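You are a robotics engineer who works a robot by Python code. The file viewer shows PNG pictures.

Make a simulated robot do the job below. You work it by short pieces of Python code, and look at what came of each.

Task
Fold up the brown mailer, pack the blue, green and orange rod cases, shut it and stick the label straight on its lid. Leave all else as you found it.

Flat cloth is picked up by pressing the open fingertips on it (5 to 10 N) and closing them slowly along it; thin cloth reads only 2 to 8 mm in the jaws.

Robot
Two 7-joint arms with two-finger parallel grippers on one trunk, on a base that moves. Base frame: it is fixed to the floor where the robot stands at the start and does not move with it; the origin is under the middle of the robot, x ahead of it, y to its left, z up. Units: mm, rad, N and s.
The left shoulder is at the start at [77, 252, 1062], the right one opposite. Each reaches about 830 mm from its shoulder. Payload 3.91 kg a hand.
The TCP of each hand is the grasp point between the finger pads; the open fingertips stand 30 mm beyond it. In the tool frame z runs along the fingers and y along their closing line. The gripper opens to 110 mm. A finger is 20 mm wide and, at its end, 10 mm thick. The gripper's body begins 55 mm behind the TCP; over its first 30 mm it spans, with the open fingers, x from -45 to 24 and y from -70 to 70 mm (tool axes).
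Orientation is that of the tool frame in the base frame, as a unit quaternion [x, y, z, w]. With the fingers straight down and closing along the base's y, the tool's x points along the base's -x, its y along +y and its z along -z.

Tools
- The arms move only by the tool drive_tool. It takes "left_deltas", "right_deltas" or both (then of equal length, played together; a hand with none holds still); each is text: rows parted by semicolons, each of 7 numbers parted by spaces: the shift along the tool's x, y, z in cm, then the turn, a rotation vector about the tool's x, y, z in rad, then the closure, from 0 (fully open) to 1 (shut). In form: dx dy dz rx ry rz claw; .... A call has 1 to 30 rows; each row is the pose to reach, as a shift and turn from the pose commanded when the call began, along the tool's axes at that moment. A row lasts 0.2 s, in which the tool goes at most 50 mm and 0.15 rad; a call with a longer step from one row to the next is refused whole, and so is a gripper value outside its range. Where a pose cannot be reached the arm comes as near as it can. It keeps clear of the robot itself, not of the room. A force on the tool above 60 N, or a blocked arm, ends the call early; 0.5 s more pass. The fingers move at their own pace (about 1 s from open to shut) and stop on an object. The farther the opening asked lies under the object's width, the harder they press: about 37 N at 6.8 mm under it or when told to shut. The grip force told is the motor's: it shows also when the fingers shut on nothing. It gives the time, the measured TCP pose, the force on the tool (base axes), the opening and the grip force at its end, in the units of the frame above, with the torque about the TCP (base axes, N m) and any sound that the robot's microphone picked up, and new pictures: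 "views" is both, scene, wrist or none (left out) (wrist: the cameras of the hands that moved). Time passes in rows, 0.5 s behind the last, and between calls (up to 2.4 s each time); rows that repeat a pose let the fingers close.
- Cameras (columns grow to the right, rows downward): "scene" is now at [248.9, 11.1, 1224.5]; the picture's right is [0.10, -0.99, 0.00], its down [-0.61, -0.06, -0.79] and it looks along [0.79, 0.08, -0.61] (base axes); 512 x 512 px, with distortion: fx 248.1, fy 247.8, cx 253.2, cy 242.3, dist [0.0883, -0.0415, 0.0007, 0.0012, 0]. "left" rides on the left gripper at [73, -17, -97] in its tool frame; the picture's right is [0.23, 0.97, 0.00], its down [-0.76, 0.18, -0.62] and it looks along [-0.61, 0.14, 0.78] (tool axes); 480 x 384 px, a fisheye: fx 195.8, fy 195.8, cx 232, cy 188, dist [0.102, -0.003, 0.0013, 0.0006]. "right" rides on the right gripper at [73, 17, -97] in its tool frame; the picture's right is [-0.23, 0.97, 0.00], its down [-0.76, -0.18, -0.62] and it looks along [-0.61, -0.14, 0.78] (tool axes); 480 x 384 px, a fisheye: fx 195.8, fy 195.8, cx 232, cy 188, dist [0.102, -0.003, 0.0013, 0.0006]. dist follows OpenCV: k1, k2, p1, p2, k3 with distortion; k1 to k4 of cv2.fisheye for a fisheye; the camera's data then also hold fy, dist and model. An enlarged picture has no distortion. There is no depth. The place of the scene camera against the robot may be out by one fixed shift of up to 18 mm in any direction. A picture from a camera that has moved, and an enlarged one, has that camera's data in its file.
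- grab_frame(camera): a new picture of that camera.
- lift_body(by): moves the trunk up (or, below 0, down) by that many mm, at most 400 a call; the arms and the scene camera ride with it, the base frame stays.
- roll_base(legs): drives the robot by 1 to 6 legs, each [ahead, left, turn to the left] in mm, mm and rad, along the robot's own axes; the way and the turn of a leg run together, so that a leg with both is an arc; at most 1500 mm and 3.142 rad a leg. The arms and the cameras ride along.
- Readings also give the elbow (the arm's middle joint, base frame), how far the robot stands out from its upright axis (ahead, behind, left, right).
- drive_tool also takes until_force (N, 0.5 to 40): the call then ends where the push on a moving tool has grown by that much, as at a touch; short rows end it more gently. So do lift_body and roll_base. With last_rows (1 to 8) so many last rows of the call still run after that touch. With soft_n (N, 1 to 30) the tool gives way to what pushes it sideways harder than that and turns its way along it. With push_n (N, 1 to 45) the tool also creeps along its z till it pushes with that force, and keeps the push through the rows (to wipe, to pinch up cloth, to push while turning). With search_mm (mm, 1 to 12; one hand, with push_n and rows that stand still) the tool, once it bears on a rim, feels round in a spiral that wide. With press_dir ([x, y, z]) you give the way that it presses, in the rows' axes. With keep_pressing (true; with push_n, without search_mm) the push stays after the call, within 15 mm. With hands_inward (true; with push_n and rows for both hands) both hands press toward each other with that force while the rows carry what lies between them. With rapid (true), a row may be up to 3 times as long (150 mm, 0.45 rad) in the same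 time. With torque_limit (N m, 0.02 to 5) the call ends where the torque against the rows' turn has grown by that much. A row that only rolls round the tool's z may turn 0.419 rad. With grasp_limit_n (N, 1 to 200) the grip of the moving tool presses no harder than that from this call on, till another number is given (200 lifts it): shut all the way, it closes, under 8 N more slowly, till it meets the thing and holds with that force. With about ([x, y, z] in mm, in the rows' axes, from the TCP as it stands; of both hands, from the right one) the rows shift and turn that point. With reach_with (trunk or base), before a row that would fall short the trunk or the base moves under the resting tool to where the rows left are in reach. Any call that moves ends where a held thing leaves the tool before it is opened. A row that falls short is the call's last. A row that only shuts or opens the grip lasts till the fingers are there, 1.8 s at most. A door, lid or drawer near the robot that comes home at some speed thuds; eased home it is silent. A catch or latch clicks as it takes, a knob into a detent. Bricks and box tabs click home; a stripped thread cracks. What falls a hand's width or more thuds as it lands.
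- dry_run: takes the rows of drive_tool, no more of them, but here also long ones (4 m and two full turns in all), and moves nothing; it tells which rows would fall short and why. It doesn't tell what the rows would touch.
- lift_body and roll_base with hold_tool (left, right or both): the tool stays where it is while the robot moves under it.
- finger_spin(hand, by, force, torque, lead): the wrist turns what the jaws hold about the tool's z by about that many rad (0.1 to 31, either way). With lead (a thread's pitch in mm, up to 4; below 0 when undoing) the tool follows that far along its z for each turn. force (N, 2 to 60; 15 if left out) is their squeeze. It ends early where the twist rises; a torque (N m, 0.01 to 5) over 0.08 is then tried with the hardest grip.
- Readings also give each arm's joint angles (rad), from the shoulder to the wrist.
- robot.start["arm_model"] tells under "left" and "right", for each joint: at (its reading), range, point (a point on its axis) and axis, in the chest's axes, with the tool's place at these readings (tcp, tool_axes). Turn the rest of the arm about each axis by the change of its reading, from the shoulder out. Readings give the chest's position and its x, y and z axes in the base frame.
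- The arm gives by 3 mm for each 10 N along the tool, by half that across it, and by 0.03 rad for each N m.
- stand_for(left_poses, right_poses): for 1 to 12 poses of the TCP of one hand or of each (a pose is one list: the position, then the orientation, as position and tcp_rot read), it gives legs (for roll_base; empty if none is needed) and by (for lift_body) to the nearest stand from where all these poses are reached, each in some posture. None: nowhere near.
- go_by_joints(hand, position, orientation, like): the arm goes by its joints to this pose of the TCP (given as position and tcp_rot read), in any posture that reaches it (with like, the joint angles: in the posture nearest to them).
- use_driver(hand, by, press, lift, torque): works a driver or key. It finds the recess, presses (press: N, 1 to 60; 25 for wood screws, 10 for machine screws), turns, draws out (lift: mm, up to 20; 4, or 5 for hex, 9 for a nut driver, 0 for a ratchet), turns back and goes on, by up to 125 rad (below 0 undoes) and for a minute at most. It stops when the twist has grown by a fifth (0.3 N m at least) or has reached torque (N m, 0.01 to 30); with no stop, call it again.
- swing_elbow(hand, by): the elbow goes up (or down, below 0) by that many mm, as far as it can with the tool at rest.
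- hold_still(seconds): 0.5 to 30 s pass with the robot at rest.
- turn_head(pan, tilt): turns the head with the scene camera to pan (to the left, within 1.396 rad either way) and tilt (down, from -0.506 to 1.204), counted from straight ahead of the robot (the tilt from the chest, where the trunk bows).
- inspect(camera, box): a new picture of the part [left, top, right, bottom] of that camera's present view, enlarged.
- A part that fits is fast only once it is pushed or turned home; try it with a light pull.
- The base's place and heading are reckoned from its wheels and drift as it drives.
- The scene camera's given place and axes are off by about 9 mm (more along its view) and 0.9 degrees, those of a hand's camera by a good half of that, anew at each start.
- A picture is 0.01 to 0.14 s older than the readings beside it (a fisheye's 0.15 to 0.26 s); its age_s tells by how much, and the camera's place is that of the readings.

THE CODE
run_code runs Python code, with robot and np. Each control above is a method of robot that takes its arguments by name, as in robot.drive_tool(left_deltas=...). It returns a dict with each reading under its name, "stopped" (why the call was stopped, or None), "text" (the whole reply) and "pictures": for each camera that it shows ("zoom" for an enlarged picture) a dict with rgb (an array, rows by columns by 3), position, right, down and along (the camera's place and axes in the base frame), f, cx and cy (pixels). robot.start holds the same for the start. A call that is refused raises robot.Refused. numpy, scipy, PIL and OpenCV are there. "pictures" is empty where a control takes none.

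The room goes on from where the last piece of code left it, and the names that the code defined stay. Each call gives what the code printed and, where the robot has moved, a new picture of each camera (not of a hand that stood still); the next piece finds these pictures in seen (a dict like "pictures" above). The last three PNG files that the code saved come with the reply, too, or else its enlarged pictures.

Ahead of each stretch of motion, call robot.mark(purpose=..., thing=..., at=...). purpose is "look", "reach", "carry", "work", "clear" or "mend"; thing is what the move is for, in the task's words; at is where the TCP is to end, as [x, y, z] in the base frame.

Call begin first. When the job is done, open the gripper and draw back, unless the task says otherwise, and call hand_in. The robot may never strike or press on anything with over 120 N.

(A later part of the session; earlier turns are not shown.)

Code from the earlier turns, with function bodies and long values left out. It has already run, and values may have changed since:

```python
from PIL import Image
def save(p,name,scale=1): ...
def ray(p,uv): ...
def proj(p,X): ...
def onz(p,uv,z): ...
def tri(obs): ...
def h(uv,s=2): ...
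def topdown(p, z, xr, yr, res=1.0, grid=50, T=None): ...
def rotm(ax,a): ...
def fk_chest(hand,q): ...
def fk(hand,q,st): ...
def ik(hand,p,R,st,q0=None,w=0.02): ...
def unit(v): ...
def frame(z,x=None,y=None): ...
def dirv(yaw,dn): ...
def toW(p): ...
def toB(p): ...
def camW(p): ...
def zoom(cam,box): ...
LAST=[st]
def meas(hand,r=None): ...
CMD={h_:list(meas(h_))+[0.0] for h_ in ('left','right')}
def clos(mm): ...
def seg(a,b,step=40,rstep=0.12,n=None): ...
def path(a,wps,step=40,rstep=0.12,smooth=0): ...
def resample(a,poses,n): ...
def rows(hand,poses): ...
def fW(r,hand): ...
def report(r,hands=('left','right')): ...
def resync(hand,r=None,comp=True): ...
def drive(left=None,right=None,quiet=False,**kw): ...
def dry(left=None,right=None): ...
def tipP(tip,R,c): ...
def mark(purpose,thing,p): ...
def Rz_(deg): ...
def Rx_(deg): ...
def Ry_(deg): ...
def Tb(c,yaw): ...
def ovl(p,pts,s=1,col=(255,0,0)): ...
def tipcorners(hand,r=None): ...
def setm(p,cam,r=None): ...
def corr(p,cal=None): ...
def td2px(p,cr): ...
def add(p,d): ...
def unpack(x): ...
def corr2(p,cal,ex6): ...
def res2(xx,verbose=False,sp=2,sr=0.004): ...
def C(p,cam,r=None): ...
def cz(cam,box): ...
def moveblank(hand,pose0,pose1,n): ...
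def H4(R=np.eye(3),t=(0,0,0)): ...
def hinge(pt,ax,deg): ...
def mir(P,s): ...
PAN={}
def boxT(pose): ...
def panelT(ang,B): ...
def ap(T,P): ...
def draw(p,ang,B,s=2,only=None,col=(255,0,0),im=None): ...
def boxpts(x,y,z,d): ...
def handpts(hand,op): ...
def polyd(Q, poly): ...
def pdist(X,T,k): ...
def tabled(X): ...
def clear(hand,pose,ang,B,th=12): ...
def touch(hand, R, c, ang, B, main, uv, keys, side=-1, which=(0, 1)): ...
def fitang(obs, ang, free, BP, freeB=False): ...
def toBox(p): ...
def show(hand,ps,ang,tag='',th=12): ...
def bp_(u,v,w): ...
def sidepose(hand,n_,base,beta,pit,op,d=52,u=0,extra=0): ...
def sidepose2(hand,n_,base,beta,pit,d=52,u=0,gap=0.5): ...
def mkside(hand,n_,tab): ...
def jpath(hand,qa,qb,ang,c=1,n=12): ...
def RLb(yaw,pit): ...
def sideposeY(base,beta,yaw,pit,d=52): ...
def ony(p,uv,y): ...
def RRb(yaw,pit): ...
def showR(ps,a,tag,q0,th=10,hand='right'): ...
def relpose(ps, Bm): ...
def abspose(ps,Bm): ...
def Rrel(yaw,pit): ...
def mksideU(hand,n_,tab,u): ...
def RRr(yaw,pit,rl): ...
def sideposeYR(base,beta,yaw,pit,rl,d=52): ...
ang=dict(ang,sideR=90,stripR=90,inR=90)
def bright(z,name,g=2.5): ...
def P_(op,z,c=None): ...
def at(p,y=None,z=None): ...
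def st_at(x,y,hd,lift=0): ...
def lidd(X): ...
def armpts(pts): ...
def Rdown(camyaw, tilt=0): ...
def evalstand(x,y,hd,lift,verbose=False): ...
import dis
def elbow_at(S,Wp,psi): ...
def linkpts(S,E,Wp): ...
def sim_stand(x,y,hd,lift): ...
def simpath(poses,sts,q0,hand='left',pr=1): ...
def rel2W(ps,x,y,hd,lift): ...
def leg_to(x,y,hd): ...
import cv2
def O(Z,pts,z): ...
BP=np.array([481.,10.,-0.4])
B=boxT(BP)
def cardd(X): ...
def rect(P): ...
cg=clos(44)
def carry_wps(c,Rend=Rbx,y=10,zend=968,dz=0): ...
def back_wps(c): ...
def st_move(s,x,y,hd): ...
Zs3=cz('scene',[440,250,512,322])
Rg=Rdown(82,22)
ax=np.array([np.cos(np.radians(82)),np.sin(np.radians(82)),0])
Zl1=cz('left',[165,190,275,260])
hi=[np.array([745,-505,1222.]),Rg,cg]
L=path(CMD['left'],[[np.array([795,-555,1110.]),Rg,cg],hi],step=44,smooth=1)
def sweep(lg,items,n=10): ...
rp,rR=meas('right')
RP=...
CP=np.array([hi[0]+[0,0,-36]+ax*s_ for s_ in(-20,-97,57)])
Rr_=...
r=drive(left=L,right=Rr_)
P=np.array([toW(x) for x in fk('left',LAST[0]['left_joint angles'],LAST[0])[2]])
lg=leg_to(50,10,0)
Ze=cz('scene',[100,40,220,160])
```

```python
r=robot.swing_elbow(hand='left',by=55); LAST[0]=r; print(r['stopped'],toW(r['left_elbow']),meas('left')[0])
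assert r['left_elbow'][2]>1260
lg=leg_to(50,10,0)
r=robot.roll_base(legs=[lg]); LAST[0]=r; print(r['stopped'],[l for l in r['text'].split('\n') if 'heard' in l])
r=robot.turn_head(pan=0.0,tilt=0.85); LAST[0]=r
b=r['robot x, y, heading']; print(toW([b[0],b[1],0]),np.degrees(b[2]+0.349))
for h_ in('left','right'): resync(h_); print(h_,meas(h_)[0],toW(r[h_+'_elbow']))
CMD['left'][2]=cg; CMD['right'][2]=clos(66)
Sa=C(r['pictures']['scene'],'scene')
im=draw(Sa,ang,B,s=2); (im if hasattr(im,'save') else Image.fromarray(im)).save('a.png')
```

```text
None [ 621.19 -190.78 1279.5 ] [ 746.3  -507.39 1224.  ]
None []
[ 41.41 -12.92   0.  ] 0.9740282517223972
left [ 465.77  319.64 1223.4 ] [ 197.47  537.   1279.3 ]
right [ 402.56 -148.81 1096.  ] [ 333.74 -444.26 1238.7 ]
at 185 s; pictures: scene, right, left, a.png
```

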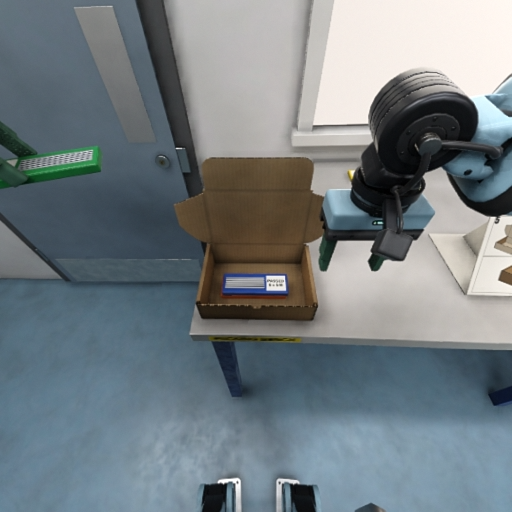

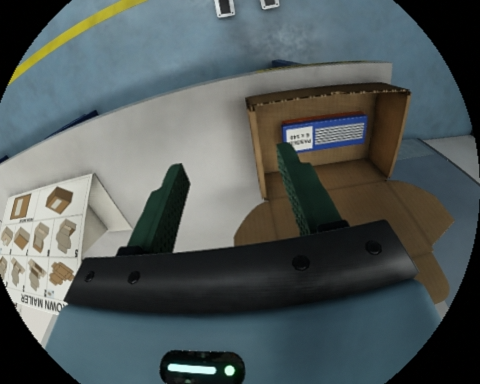

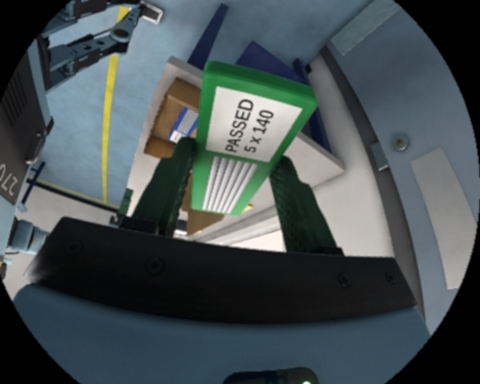

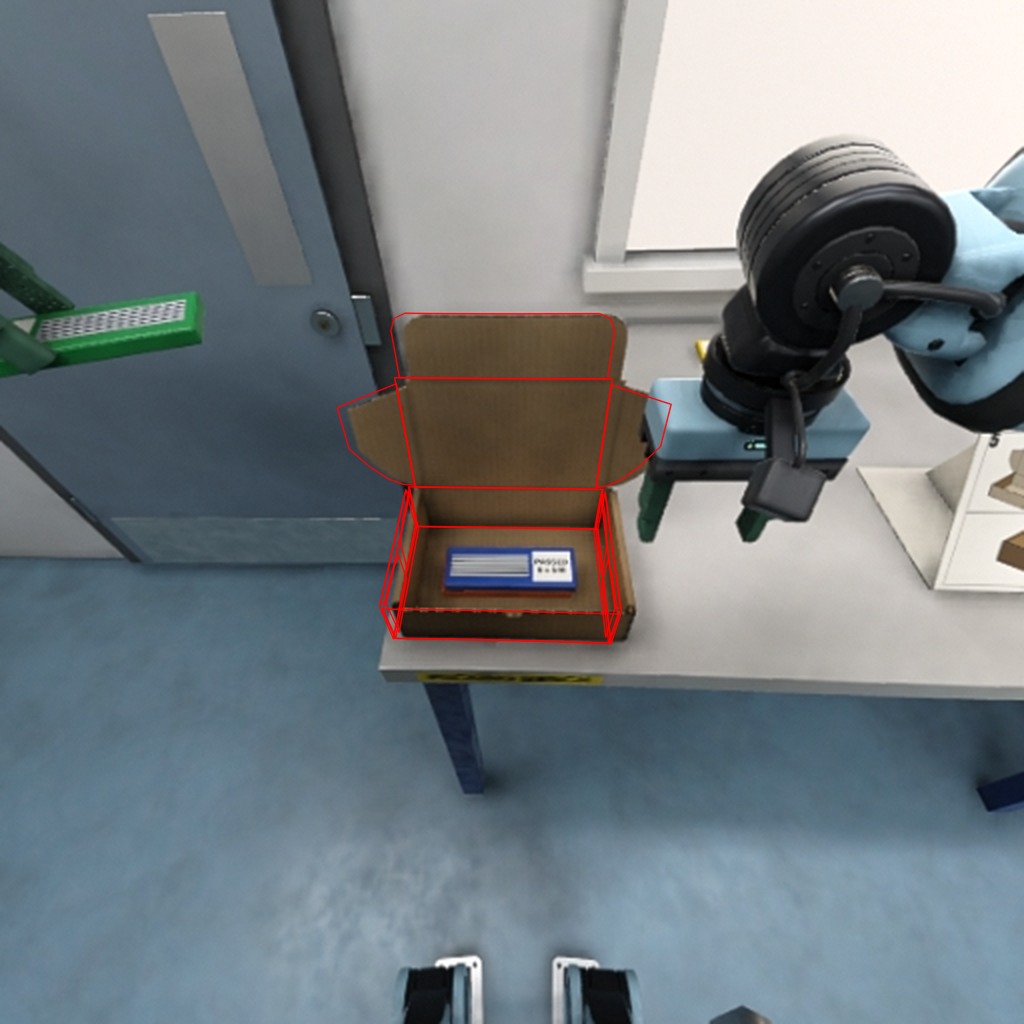

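```python
Zs=cz('scene',[165,148,345,328]); bright(Zs,'a.png',1.5)
Zr=cz('right',[228,75,468,315]); bright(Zr,'b.png',1.3)
print(Zs['rgb'].shape,Zr['rgb'].shape)
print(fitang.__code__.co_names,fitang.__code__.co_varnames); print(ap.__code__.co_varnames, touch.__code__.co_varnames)
dis.dis(fitang)
```

```text
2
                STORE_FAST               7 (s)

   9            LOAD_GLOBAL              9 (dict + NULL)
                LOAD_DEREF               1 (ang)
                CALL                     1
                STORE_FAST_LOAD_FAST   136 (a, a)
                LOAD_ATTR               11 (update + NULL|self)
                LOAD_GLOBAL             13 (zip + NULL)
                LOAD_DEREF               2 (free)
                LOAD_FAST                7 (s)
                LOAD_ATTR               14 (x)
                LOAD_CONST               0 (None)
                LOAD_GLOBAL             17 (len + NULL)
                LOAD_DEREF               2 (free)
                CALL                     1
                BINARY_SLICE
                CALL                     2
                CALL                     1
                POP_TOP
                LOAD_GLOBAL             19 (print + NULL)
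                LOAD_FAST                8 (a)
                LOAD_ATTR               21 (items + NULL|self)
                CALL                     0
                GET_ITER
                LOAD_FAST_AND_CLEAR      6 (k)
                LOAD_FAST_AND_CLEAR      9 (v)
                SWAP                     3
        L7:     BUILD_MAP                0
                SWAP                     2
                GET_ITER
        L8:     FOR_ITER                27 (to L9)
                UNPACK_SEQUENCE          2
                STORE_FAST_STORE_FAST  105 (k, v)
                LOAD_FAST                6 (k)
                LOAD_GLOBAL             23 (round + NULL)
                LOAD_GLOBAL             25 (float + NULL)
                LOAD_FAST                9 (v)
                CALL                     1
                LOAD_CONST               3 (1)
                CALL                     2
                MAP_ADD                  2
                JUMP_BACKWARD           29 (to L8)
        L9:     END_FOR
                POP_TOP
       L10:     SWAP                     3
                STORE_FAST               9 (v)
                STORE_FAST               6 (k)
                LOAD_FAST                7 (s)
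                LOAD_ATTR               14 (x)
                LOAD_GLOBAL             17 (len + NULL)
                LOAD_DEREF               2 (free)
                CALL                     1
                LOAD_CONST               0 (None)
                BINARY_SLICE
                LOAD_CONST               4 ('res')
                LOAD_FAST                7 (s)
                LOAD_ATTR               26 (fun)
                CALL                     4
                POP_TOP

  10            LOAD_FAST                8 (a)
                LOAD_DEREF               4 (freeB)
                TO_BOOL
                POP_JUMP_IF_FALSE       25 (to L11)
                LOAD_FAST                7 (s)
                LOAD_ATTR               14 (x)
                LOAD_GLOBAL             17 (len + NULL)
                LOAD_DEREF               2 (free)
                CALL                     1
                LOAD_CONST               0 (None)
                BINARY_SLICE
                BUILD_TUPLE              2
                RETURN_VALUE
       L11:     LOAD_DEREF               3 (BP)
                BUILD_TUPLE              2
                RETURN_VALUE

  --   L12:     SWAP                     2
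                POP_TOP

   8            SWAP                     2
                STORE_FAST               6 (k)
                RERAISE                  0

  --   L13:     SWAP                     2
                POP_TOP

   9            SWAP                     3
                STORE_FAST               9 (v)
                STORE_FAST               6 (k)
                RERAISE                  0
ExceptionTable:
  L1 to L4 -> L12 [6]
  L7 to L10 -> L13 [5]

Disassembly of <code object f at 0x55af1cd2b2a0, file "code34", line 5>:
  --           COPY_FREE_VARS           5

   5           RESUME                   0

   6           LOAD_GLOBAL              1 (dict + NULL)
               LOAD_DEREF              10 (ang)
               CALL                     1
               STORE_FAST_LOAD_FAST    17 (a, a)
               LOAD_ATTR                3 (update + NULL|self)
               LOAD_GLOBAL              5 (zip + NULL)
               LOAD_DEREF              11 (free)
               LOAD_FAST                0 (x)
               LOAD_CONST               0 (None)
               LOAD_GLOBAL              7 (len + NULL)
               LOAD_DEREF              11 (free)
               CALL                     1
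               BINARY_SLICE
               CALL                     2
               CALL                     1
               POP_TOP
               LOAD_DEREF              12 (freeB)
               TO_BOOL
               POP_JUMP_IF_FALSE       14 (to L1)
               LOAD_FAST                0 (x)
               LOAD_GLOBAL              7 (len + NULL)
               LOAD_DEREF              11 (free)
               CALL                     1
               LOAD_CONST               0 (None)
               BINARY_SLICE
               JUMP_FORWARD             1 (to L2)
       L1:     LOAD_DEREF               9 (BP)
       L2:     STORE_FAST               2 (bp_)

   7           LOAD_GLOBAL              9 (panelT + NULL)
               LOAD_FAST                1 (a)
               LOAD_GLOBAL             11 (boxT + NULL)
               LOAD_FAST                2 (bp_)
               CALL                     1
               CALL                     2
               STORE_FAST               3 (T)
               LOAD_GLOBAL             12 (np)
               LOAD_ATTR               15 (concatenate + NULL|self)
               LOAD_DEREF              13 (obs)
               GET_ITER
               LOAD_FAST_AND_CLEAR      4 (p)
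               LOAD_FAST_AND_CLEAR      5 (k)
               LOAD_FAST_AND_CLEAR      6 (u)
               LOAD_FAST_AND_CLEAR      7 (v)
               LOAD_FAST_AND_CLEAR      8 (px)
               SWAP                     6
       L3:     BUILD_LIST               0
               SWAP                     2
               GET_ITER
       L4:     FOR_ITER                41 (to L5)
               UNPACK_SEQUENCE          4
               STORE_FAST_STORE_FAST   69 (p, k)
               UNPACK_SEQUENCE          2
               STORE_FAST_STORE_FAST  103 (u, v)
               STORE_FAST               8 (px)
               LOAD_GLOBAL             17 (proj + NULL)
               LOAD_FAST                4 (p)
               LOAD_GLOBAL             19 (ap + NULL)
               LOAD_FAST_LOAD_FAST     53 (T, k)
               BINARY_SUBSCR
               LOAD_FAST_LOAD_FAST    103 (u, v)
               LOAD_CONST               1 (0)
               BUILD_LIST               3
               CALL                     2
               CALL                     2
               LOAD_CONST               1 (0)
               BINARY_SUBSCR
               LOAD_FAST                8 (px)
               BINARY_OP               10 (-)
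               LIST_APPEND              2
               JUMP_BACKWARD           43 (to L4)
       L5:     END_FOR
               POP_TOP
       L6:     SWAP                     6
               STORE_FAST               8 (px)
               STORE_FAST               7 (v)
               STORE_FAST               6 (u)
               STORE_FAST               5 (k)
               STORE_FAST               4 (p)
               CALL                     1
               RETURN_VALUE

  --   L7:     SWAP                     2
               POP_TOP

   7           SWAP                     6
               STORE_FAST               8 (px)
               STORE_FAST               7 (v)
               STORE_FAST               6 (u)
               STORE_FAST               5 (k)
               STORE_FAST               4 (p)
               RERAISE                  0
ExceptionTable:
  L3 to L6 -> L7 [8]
at 185 s; pictures: a.png, b.png
```

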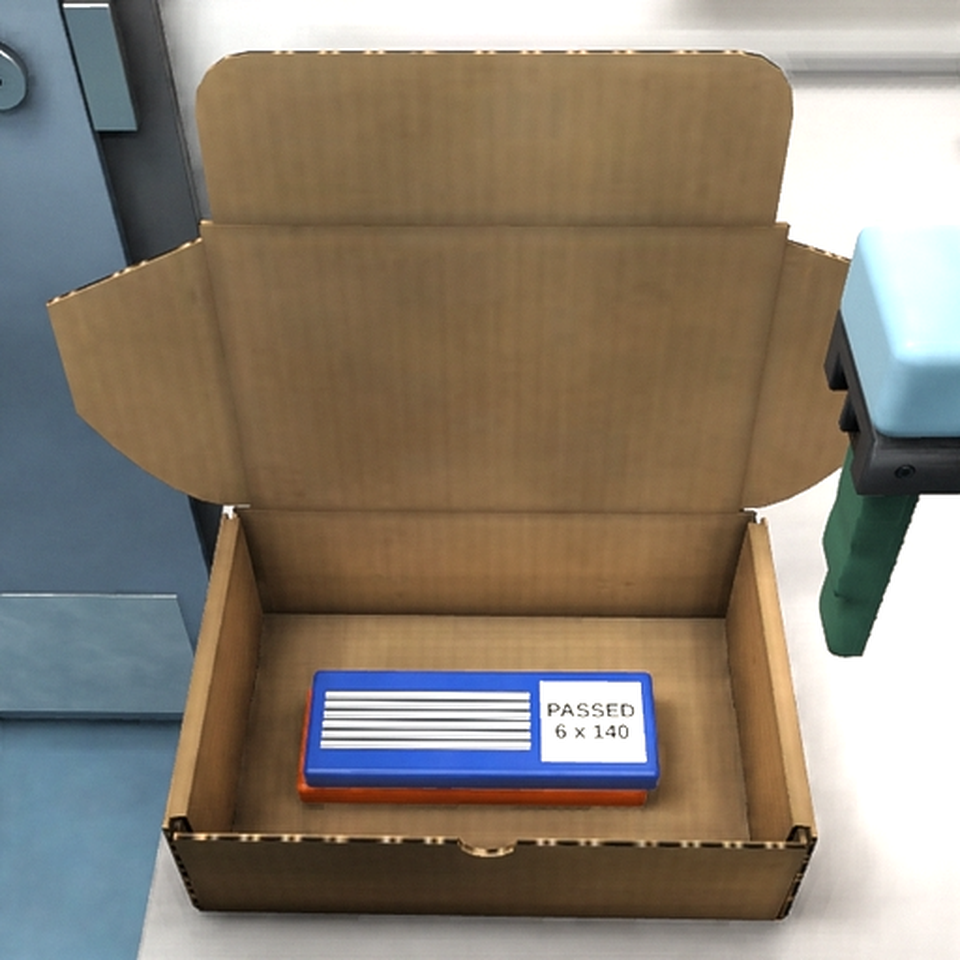

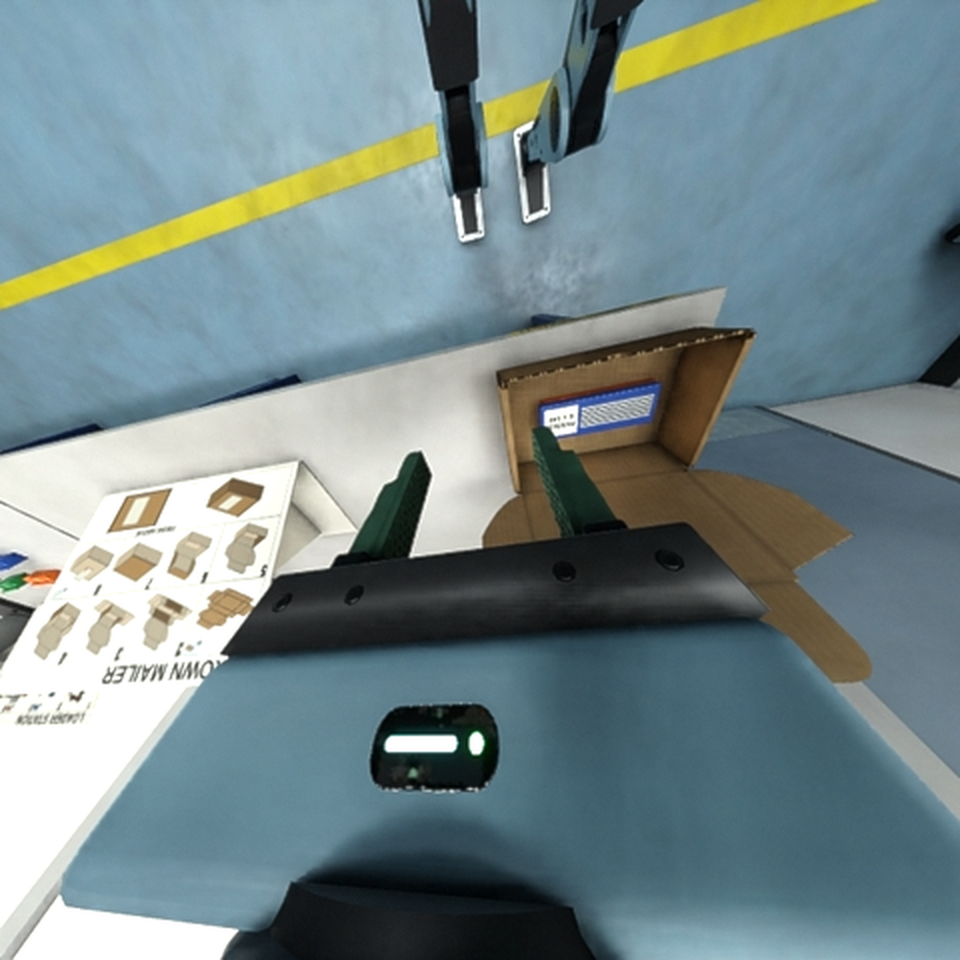

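```python
k=1.875
def S_(x,y,kk=k): return np.array([x/kk,y/kk])
obs=[(Zs,'floor',(-79,122.5),S_(198,911)),(Zs,'floor',(-79,-122.5),S_(793,917)),
     (Zs,'front',(-150.5,119),S_(177,835)),(Zs,'front',(-150.5,-119),S_(806,846)),
     (Zs,'lid',(302,111),S_(201,224)),(Zs,'lid',(302,-111),S_(788,226)),
     (Zs,'back',(151,111),S_(247,510)),(Zs,'back',(151,-111),S_(742,513)),
     (Zs,'dustL',(272,175),S_(47,303)),(Zs,'dustL',(217,175),S_(76,412)),
     (Zs,'tuck',(369,0),S_(494,52)),
     (Zr,'front',(-150.5,119),S_(750,332,2)),(Zr,'front',(-150.5,-119),S_(501,380,2)),(Zr,'dustL',(272,175),S_(853,536,2)),(Zr,'lid',(302,111),S_(801,581,2)),(Zr,'back',(151,111),S_(685,470,2))]
a2,BP2=fitang(obs,ang,['back','lid','front','dustL','tuck'],BP,True)
def Ok(Z,pts,z,kk): return np.array([onz(Z,(p_[0]/kk,p_[1]/kk),z)[0] for p_ in pts])
Pb=Ok(Zs,[(313,671),(654,671),(660,775),(305,771)],892,k); print(rect(Pb))
print('wall tops',[ (np.linalg.inv(boxT(BP2))@np.r_[x,1])[:3].round(1) for x in Ok(Zs,[(164,827),(187,818),(792,826),(817,836),(223,519),(238,519),(750,521),(766,521)],936.5,k)])
print('feet',[ (np.linalg.inv(boxT(BP2))@np.r_[x,1])[:3].round(1) for x in Ok(Zs,[(263,613),(725,617),(232,830),(749,840)],863,k)])
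print(tri([(Zl1,(580/2,435/2)),(Zs3,(612/k,520/k))]), tri([(Zl1,(708/2,402/2)),(Zs3,(420/k,366/k))]))
```

```text
{'back': 88.2, 'lid': -3.3, 'dustL': 7.9, 'ebL': 90.0, 'front': 86.4, 'efL': 90.0, 'sideL': 90.0, 'stripL': 90.0, 'inL': 90.0, 'ebR': 90.0, 'efR': 90.0, 'sideR': 90.0, 'stripR': 90.0, 'inR': 90.0, 'tuck': -2.3} [483.39  -4.26   0.17] res [ 0.88 -0.19 -4.03  0.73 -1.03  0.6   1.42 -1.29 -0.34  0.49  0.77 -0.58  2.24  0.49 -1.57  0.32  0.07  0.39  0.91 -0.04 -0.6  -0.02  0.13 -1.72 -1.03  1.49
 -0.74 -0.5  -0.87 -0.85 -1.38 -0.61]
(array([479.7,   0.1, 892. ]), array([153.8,  52.8, 151.1,  51.1]), np.float64(-89.6))
wall tops [array([-79.5, 123.3,  75. ]), array([-75.7, 115.1,  75. ]), array([ -76.1, -113.3,   75. ]), array([ -80.1, -122. ,   75. ]), array([ 73.5, 122.8,  75. ]), array([ 73.6, 116. ,  75. ]), array([  74.1, -115.1,   75. ]), array([  74.2, -122.2,   75. ])]
feet [array([ 75.1, 114.6,   1.5]), array([  74.7, -113.3,    1.5]), array([-42.6, 113.7,   1.5]), array([ -44.4, -111.2,    1.5])]
(array([ 819.37, -836.4 ,  940.92]), [0.4, 0.4]) (array([ 845.09, -814.21,  937.76]), [1.3, 1.3])
at 185 s; pictures: none, as the robot has not moved
```

```python
ang=a2; ang['dustR']=0; BP=BP2; B=boxT(BP)
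def cardd(X):
    X=np.atleast_2d(X); a=np.array([480,0,860.]); b=np.array([628,0,1126.]); e=b-a
    t=np.clip((X-a)@e/(e@e),0,1); d=X-a-t[:,None]*e; d[:,1]=np.maximum(X[:,1]+488,0)+np.maximum(-912-X[:,1],0); return np.linalg.norm(d,axis=1)
R3=Rdown(90.3,22); gp=tipP([480.5,9.0,901],R3,cg); print(gp[0])
L=path(CMD['left'],[[np.array([470,150,1100.]),Rdown(98,22),cg],[np.array([478,40,1010.]),R3,cg],[gp[0]+[0,0,45],R3,cg],[gp[0]+[0,0,9],R3,cg]],step=40,smooth=2)
print([clear('left',ps,ang,B,th=25) for ps in L[3:]]); dry(left=L)
mark('carry','green rod case',gp[0])
r=drive(left=L)
```

```text
[480.44  20.24 928.82]
[{}, {}, {}, {}, {}, {}, {}, {}, {}, {'B:lid': 23}]
DRY: every row is in reach
t 187.8 stopped: None
  left tcp [479.89  20.01 937.3 ] tip [479.92   8.87 909.44] err [-0.55 -0.23 -0.52] rerr 0.006 F [-0.97 -0.25 -1.9 ] open 53.2 grip 33.4 q [1.4, 0.45, -1.55, 1.64, 1.42, -1.12, -0.41] elb [ 340.28  362.73 1155.3 ]
  right tcp [ 402.68 -148.87 1096.3 ] tip [ 402.54 -148.78 1066.3 ] err [ 0.13 -0.06  0.3 ] rerr 0.003 F [-0.41 -0.04  0.5 ] open 66.2 grip 0.1 q [1.64, 0.68, -1.38, 2.11, -1.55, 1.73, -1.72] elb [ 332.17 -444.62 1239.1 ]
  > left joints allow a turn about the tool's z of: [2.443, -3.491]
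at 188 s; pictures: scene, left
```

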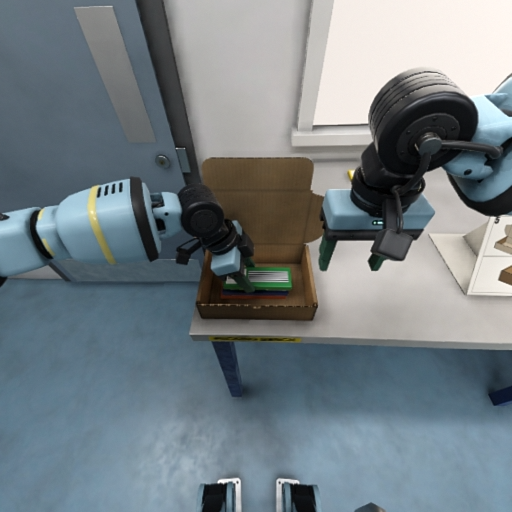

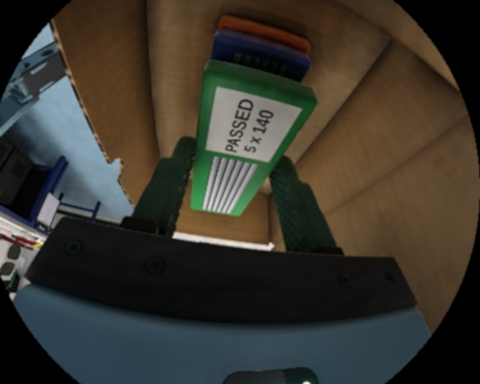

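```python
L=path(CMD['left'],[[gp[0]+[0,1.5,-5],R3,cg]],step=3)
r=drive(left=L,until_force=3)
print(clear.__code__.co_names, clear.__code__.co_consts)
hp=handpts('left',50); print(type(hp), {k_:(np.min(v,0),np.max(v,0)) for k_,v in hp.items()} if isinstance(hp,dict) else hp)
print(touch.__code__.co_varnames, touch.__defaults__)
```

```text
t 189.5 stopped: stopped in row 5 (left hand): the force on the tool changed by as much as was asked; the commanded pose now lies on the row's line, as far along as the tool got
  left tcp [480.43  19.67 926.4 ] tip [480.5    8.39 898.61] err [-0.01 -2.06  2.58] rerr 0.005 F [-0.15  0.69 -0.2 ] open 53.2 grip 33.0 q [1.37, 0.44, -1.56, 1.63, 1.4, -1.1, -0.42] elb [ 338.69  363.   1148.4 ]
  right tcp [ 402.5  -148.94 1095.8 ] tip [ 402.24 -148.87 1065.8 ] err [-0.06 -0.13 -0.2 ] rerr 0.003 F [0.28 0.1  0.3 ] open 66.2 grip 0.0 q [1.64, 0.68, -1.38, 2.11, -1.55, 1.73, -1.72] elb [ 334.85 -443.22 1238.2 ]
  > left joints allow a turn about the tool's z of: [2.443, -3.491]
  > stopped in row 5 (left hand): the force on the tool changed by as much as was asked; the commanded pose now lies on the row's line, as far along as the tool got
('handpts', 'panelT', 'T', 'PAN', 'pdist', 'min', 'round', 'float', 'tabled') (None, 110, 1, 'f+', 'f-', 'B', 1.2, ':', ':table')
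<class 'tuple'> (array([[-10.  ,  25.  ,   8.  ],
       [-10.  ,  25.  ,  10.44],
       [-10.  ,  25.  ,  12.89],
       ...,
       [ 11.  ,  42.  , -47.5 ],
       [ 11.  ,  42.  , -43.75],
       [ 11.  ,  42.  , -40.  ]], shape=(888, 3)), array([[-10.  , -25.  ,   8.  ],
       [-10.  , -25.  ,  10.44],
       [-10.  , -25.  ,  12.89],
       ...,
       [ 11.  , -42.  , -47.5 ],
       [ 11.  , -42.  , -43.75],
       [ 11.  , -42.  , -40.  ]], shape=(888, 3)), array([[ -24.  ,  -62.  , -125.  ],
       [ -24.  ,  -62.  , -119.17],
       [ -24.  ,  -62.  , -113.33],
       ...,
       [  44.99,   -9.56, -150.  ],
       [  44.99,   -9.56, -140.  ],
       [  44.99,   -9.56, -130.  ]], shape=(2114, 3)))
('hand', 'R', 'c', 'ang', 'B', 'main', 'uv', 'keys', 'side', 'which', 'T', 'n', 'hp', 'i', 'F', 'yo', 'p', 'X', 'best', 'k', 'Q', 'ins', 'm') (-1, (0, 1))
at 189 s; pictures: scene, left
```

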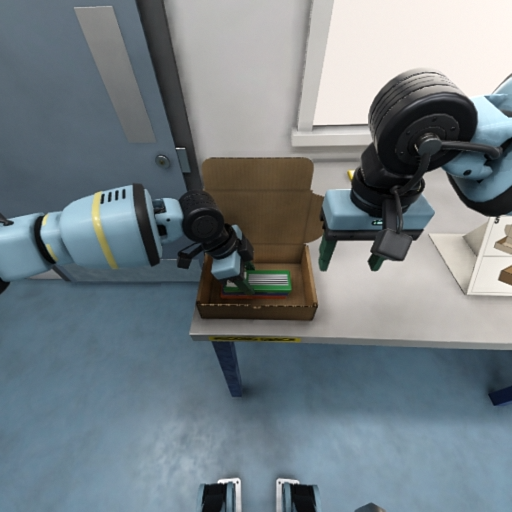

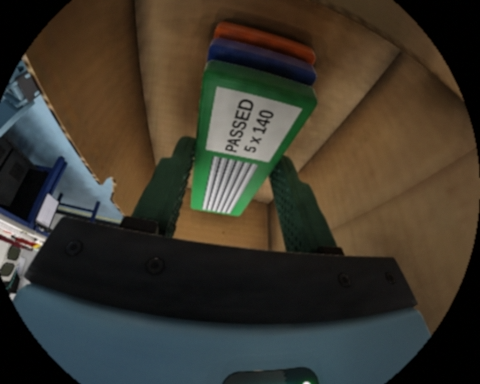

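```python
def inpoly(P,poly):
    c=np.array(poly,np.float32).reshape(-1,1,2)
    return np.array([cv2.pointPolygonTest(c,(float(a),float(b)),False)>=0 for a,b in P[:,:2]])
def A_(**kw):
    a=dict(ang); a.update(kw); return a
def contact(hand,R,op,a,panel,uv,fing,side=-1,gap=0):
    # fing: 0 -> +y finger, 1 -> -y finger, 2 -> both (closed peg)
    T=panelT(a,B)[panel]; hp=handpts(hand,op)
    F=hp[fing] if fing<2 else np.vstack(hp[:2])
    ref=np.array([0,[1,-1,0][fing]*(op/2+5),30.])
    n=T[:3,2]*side
    p=ap(T,[uv[0],uv[1],0]); p=np.array(p).reshape(3)-R@ref
    Q=((p+F@R.T)-T[:3,3])@T[:3,:3]; m=inpoly(Q,PAN[panel][3])
    s=(Q[m,2]*side).min()
    return [p+n*(1.5+gap-s),R,clos(op)]
def fdist(hand,ps,a,panel,fing,side=-1):
    T=panelT(a,B)[panel]; op=110*(1-ps[2]); hp=handpts(hand,op); F=hp[fing] if fing<2 else np.vstack(hp[:2])
    Q=((ps[0]+F@ps[1].T)-T[:3,3])@T[:3,:3]; m=inpoly(Q,PAN[panel][3])
    if not m.any(): return None
    i=np.argmin(Q[m,2]*side); return Q[m][i].round(1)
def R_from(z,x):
    z=np.array(z,float); z/=np.linalg.norm(z); x=np.array(x,float); x-=z*(x@z); x/=np.linalg.norm(x); return np.column_stack([x,np.cross(z,x),z])
def fork(a,gam=60,d=30,v=72,back=0,op=7):
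    T=panelT(a,B)['tuck']; Rt=T[:3,:3]; g_=np.radians(gam)
    z=Rt@[-np.cos(g_),-np.sin(g_),0]; x=Rt@[-np.sin(g_),np.cos(g_),0]
    R=R_from(z,x); tip=np.array(ap(T,[302+d,v,0])).reshape(3)-z*back
    return [tip-30*z,R,clos(op)]
def RV(a,psi=22,tau=30):
    Rl=panelT(a,B)['lid'][:3,:3]; ps,ta=np.radians([psi,tau])
    i=np.array([0,np.cos(ps),np.sin(ps)]); z=-np.array([1,0,0.])*np.cos(ta)+i*np.sin(ta); x=i*np.cos(ta)+np.array([1,0,0.])*np.sin(ta)
    return R_from(Rl@z,Rl@x)
print('lid inner normal',panelT(ang,B)['lid'][:3,2],'tuck',panelT(ang,B)['tuck'][:3,:3])
for ft in (-2,40,80,126):
    a=A_(tuck=ft); ps=fork(a); print(ft,ps[0].round(),ps[1][:,2].round(2),ps[1][:,0].round(2),clear('left',ps,a,B,th=15))
Rv=RV(ang); print(Rv)
frontf=0 if Rv[0,1]<0 else 1; print('front finger',frontf)
for op in (34,38,42):
    a=A_(dustR=98,tuck=80); ps=contact('right',Rv,op,a,'dustR',(151+108,-110.5-38),frontf)
    print(op,ps[0].round(),fdist('right',ps,a,'dustR',frontf),fdist('right',ps,a,'lid',1-frontf),clear('right',ps,a,B,th=12))
```

```text
lid inner normal [-1.   -0.    0.09] tuck [[ 0.13 -0.   -0.99]
 [ 0.    1.   -0.  ]
 [ 0.99  0.    0.13]]
-2 [ 582.   94. 1130.] [-0.06 -0.87 -0.5 ] [-0.11  0.5  -0.86] {'f+:tuck': 2, 'f-:tuck': 2}
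40 [ 550.   94. 1122.] [ 0.29 -0.87 -0.41] [ 0.49  0.5  -0.71] {'f+:tuck': 2, 'f-:tuck': 2}
80 [ 533.   94. 1097.] [ 0.49 -0.86 -0.13] [ 0.83  0.5  -0.23] {'f+:tuck': 2, 'f-:tuck': 2}
126 [ 538.   94. 1062.] [ 0.43 -0.86  0.26] [0.74 0.5  0.45] {'f+:tuck': 2, 'f-:lid': 8, 'f-:tuck': 2, 'B:dustL': -1}
[[-0.28  0.92 -0.26]
 [ 0.8   0.38  0.46]
 [ 0.53 -0.08 -0.85]]
front finger 1
34 [ 562. -126. 1070.] [ 264.  -148.5   -1.5] [264.  -94.    6.3] {'f+:lid': -1, 'f+:tuck': 6, 'f+:dustR': -1, 'f-:dustR': 0}
38 [ 564. -126. 1069.] [ 264.  -148.5   -1.5] [264.  -92.5   2.6] {'f+:lid': -1, 'f+:tuck': 7, 'f+:dustR': 3, 'f-:dustR': 0}
42 [ 566. -125. 1069.] [ 264.  -148.5   -1.5] [264.  -91.   -1.1] {'f+:lid': 0, 'f+:tuck': 9, 'f+:dustR': 7, 'f-:dustR': 0}
at 189 s; pictures: none, as the robot has not moved
```

```python
for gam,d,v in((52,32,76),(45,32,76),(45,30,72),(40,32,72),(55,36,80)):
    print(gam,d,v,[ {k_:x for k_,x in clear('left',fork(A_(tuck=ft),gam,d,v),A_(tuck=ft),B,th=22).items() if 'tuck' not in k_ or 'B' in k_} for ft in(-2,100,126)])
```

```text
52 32 76 [{}, {'f-:lid': 20}, {'f+:lid': 20, 'f-:lid': 10, 'f-:dustL': 21, 'B:dustL': 9}]
45 32 76 [{}, {'f-:lid': 21}, {'f+:lid': 21, 'f-:lid': 11, 'B:dustL': 17}]
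45 30 72 [{'f+:lid': 22, 'f-:lid': 22}, {'f+:lid': 22, 'f-:lid': 19}, {'f+:lid': 19, 'f-:lid': 9, 'B:dustL': 16}]
40 32 72 [{}, {'f-:lid': 22}, {'f+:lid': 22, 'f-:lid': 12}]
55 36 80 [{}, {}, {'f-:lid': 13, 'f-:dustL': 22, 'B:dustL': 8}]
at 189 s; pictures: none, as the robot has not moved
```

```python
FK=dict(gam=47,d=32,v=75)
p0=CMD['left'][0].copy(); c70=clos(70)
f0=fork(ang,op=34,**FK); fpre=fork(ang,op=36,back=62,**FK)
Lw=[[p0+[0,12,60],R3,c70],[np.array([495,95,1100.]),Rdown(90,32),clos(55)],[fpre[0]+[-35,5,8],fpre[1],clos(40)],fpre,f0]
L=path([p0,R3,c70],Lw,step=32,smooth=1)
opR=45
r0=contact('right',Rv,opR,A_(dustR=0),'dustR',(151+106,-110.5-42),1,gap=5)
Rw=[[np.array([470,-195,1135.]),Rdown(150,0),clos(55)],[r0[0]+[-25,-35,62],Rv,clos(opR)],[r0[0]+[6,-14,30],Rv,clos(opR)],r0]
Rr_=path(CMD['right'],Rw,step=32,rstep=0.13,smooth=1)
print(len(L),len(Rr_))
for ps in L: print('L',ps[0].round(),clear('left',ps,ang,B,th=14))
for ps in Rr_: print('R',ps[0].round(),clear('right',ps,ang,B,th=14))
o=simpath(Rr_[::3]+[Rr_[-1]],LAST[0],LAST[0]['right_joint angles'],hand='right',pr=1)
```

```text
15 16
L [480.  26. 956.] {}
L [481.  33. 985.] {}
L [ 483.   44. 1009.] {}
L [ 486.   57. 1032.] {}
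L [ 489.   70. 1055.] {}
L [ 492.   82. 1077.] {}
L [ 498.   95. 1100.] {}
L [ 510.  107. 1122.] {}
L [ 524.  119. 1144.] {}
L [ 539.  131. 1166.] {}
L [ 554.  140. 1181.] {}
L [ 571.  141. 1183.] {}
L [ 583.  133. 1175.] {}
L [ 586.  116. 1158.] {}
L [ 583.   93. 1137.] {}
R [ 416. -158. 1104.] {}
R [ 430. -167. 1112.] {}
R [ 443. -177. 1119.] {}
R [ 457. -186. 1127.] {}
R [ 471. -193. 1133.] {}
R [ 488. -195. 1133.] {}
R [ 506. -195. 1132.] {}
R [ 524. -195. 1130.] {}
R [ 542. -195. 1129.] {}
R [ 560. -195. 1127.] {}
R [ 578. -195. 1126.] {}
R [ 595. -192. 1121.] {}
R [ 611. -184. 1108.] {}
R [ 622. -175. 1093.] {'f-:dustR': 14}
R [ 624. -167. 1077.] {'f-:dustR': 7}
R [ 621. -160. 1062.] {'f-:dustR': 5}
0 [ 416. -158. 1104.] [ 2.01  0.7  -1.79  2.07 -1.38  1.44 -1.71] err 0 card 361 lid 229 elb [ 320. -450. 1328.]
1 [ 457. -186. 1127.] [ 2.07  0.73 -1.82  1.93 -1.33  1.47 -1.55] err 0 card 358 lid 228 elb [ 311. -457. 1340.]
2 [ 506. -195. 1132.] [ 2.02  0.69 -1.81  1.64 -1.18  1.49 -1.5 ] err 0 card 324 lid 214 elb [ 321. -447. 1330.]
3 [ 560. -195. 1127.] [ 1.93  0.6  -1.8   1.27 -0.97  1.51 -1.5 ] err 0 card 275 lid 217 elb [ 342. -421. 1310.]
4 [ 611. -184. 1108.] [ 1.83  0.43 -1.79  0.85 -0.82  1.57 -1.54] err 0 card 244 lid 221 elb [ 369. -369. 1283.]
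5 [ 621. -160. 1062.] [ 1.73  0.34 -1.75  0.74 -0.88  1.54 -1.57] err 0 card 241 lid 181 elb [ 378. -341. 1253.]
6 [ 621. -160. 1062.] [ 1.73  0.34 -1.74  0.74 -0.88  1.54 -1.57] err 0 card 241 lid 181 elb [ 378. -341. 1253.]
at 189 s; pictures: none, as the robot has not moved
```

```python
mark('clear','green rod case',p0+[0,12,60])
r=drive(left=[[p0,R3,c70]],quiet=True)
L=resample(L,16) if False else L+[L[-1]]
dry(left=L,right=Rr_)
mark('reach','mailer lid: tuck flap and right dust flap',f0[0])
r=drive(left=L,right=Rr_)
def show(Z,name,a=None,only=None,g=1.3):
    Zb_=dict(Z); Zb_['rgb']=np.clip(Z['rgb'].astype(float)*g,0,255).astype(np.uint8)
    im=draw(Zb_,a or ang,B,s=2,only=only); (im if hasattr(im,'save') else Image.fromarray(im)).save(name)
Z1=cz('left',[130,70,350,290]); show(Z1,'a.png',only=['tuck','lid','dustL'])
Z2=cz('right',[130,70,350,290]); show(Z2,'b.png',only=['tuck','lid','dustR','stripR'])
```

```text
DRY: every row is in reach
t 194.0 stopped: None
  left tcp [ 582.71   92.75 1137.4 ] tip [ 580.08   70.9  1117.01] err [-0.24 -0.22 -0.  ] rerr 0.006 F [ 0.21  0.29 -0.4 ] open 33.8 grip 0.0 q [1.53, 0.53, -1.19, 1.25, 2.03, -1.35, -0.87] elb [ 341.06  386.32 1209.9 ]
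  right tcp [ 621.24 -159.05 1062.6 ] tip [ 613.23 -145.21 1037.22] err [0.64 0.92 0.18] rerr 0.004 F [-0.69 -0.15  0.3 ] open 45.1 grip 0.0 q [1.57, 0.32, -1.27, 0.72, -1.29, 1.69, -1.5] elb [ 374.84 -334.38 1213.9 ]
  > left joints allow a turn about the tool's z of: [2.094, -4.189]
  > right joints allow a turn about the tool's z of: [4.538, -1.396]
at 194 s; pictures: scene, right, left, a.png, b.png
```

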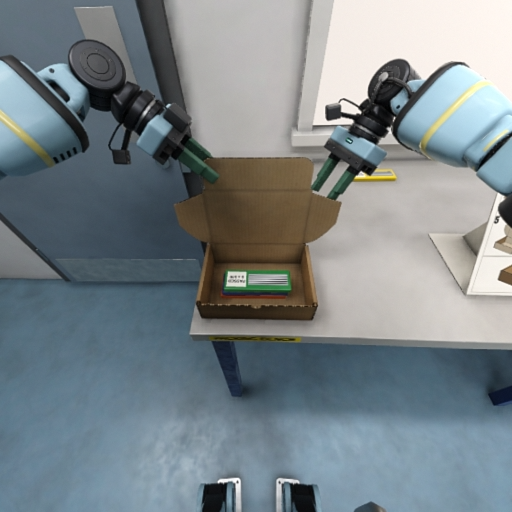

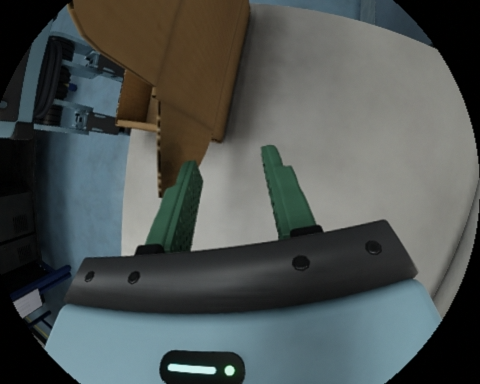

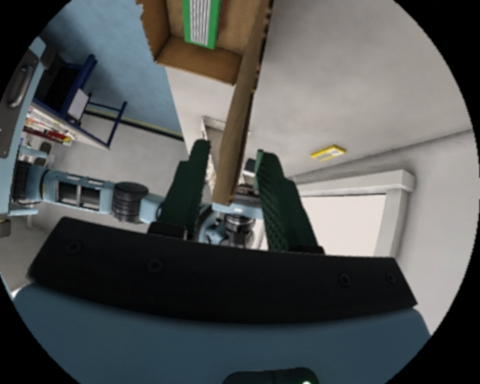

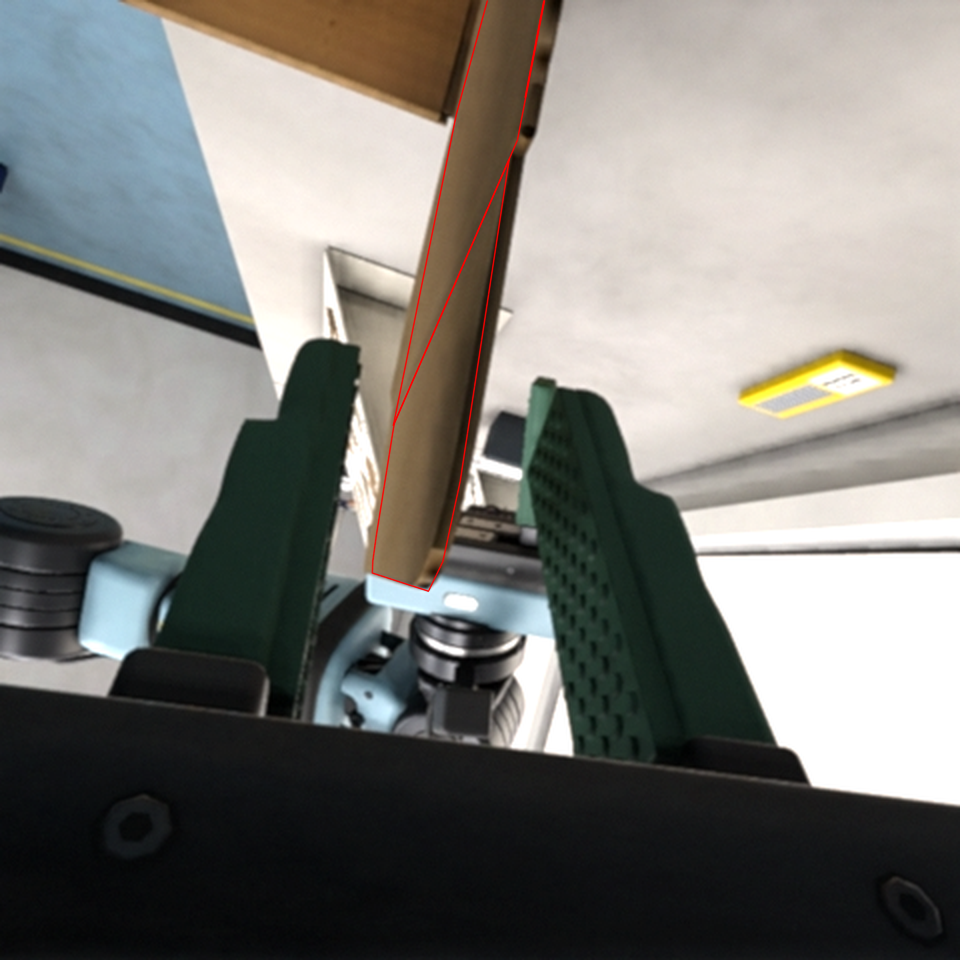

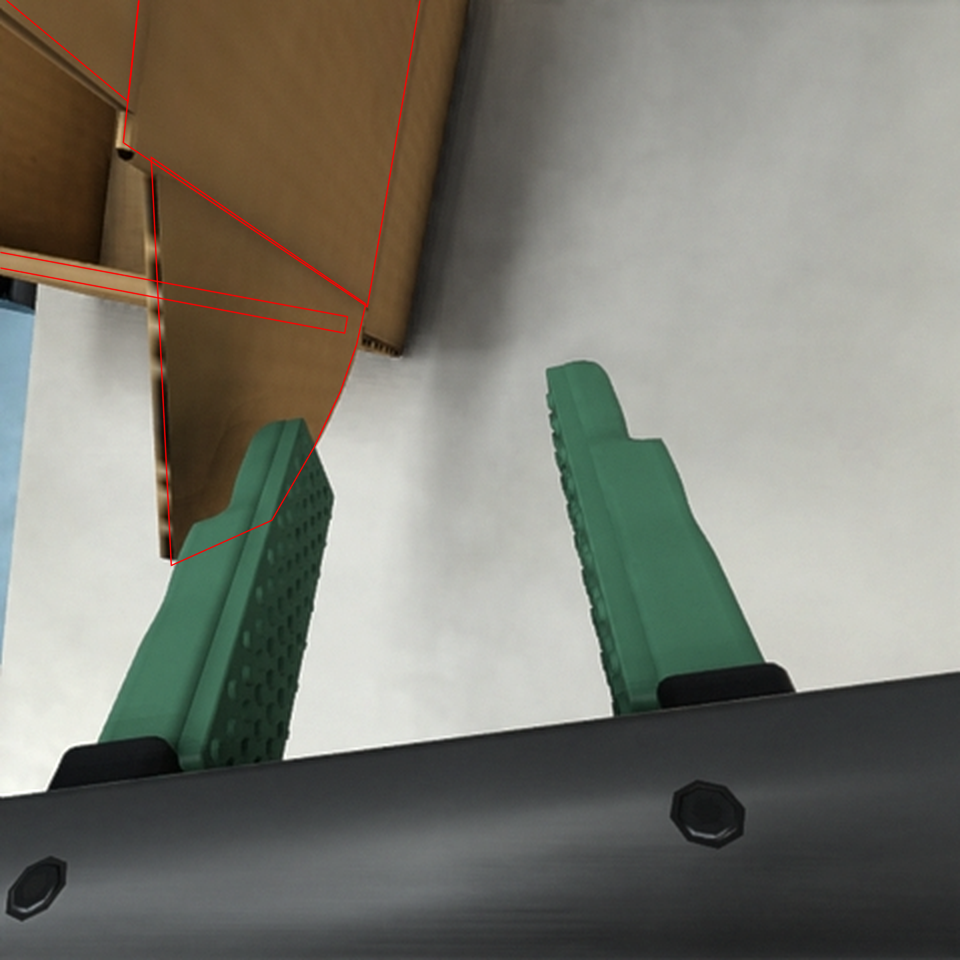

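```python
fts=list(np.linspace(-2,121,17)[1:])+[121,113,105,97,89,82]
fds=[0,0,0]+list(np.linspace(0,72,15)[1:])+[78,84,90,95,98]
print(len(fts),len(fds))
L=[fork(A_(tuck=f),op=7,**FK) for f in fts]
def Rflap(f,a=None,op=opR):
    a=dict(a or ang); a['dustR']=f; t=min(f/98,1)
    return contact('right',RV(a),op,a,'dustR',(151+106+2*t,-110.5-42+4*t),1)
Rr_=[Rflap(f) for f in fds]
Rr_[0]=[r0[0]*0.6+Rr_[0][0]*0.4,Rv,clos(opR)]
for i in range(0,22,3): a=A_(tuck=fts[i],dustR=fds[i]); print(i,Rr_[i][0].round(),{k_:x for k_,x in clear('right',Rr_[i],a,B,th=8).items()})
dry(left=L,right=Rr_)
mark('work','mailer lid: tuck flap and right dust flap',L[-1][0])
r=drive(left=[fork(ang,op=7,**FK)],quiet=True)
r=drive(left=L,right=Rr_)
a3=A_(tuck=84,dustR=98)
Z1=cz('scene',[165,140,345,320]); show(Z1,'a.png',a3)
Z2=cz('right',[110,20,370,280]); show(Z2,'b.png',a3,only=['tuck','lid','dustR','stripR'])
```

```text
22 22
0 [ 619. -160. 1063.] {'f-:dustR': 3}
3 [ 612. -161. 1063.] {'f-:dustR': 0}
6 [ 602. -160. 1064.] {'f-:dustR': 0}
9 [ 592. -158. 1066.] {'f-:dustR': 0}
12 [ 582. -152. 1067.] {'f-:dustR': 0}
15 [ 574. -143. 1068.] {'f-:dustR': 0}
18 [ 569. -133. 1069.] {'f+:lid': 5, 'f-:dustR': 0}
21 [ 567. -124. 1069.] {'f+:lid': 3, 'f-:dustR': 0}
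DRY: every row is in reach
t 199.7 stopped: None
  left tcp [ 524.78   93.17 1095.2 ] tip [ 544.7    71.26 1090.39] err [-0.34  0.37 -2.03] rerr 0.007 F [-1.08 -1.99 -2.6 ] open 6.6 grip 1.4 q [0.98, 0.88, -1.09, 2.08, 0.43, -0.34, -0.71] elb [ 220.72  487.15 1109.  ]
  right tcp [ 568.53 -123.85 1069.8 ] tip [ 560.51 -110.02 1044.42] err [1.26 0.37 0.66] rerr 0.004 F [0.56 0.52 0.3 ] open 44.9 grip 0.1 q [1.51, 0.46, -1.25, 1.17, -1.28, 1.6, -1.22] elb [ 361.19 -380.21 1200.8 ]
  > left joints allow a turn about the tool's z of: [4.189, -4.712]
  > right joints allow a turn about the tool's z of: [4.363, -1.745]
at 200 s; pictures: scene, right, left, a.png, b.png
```

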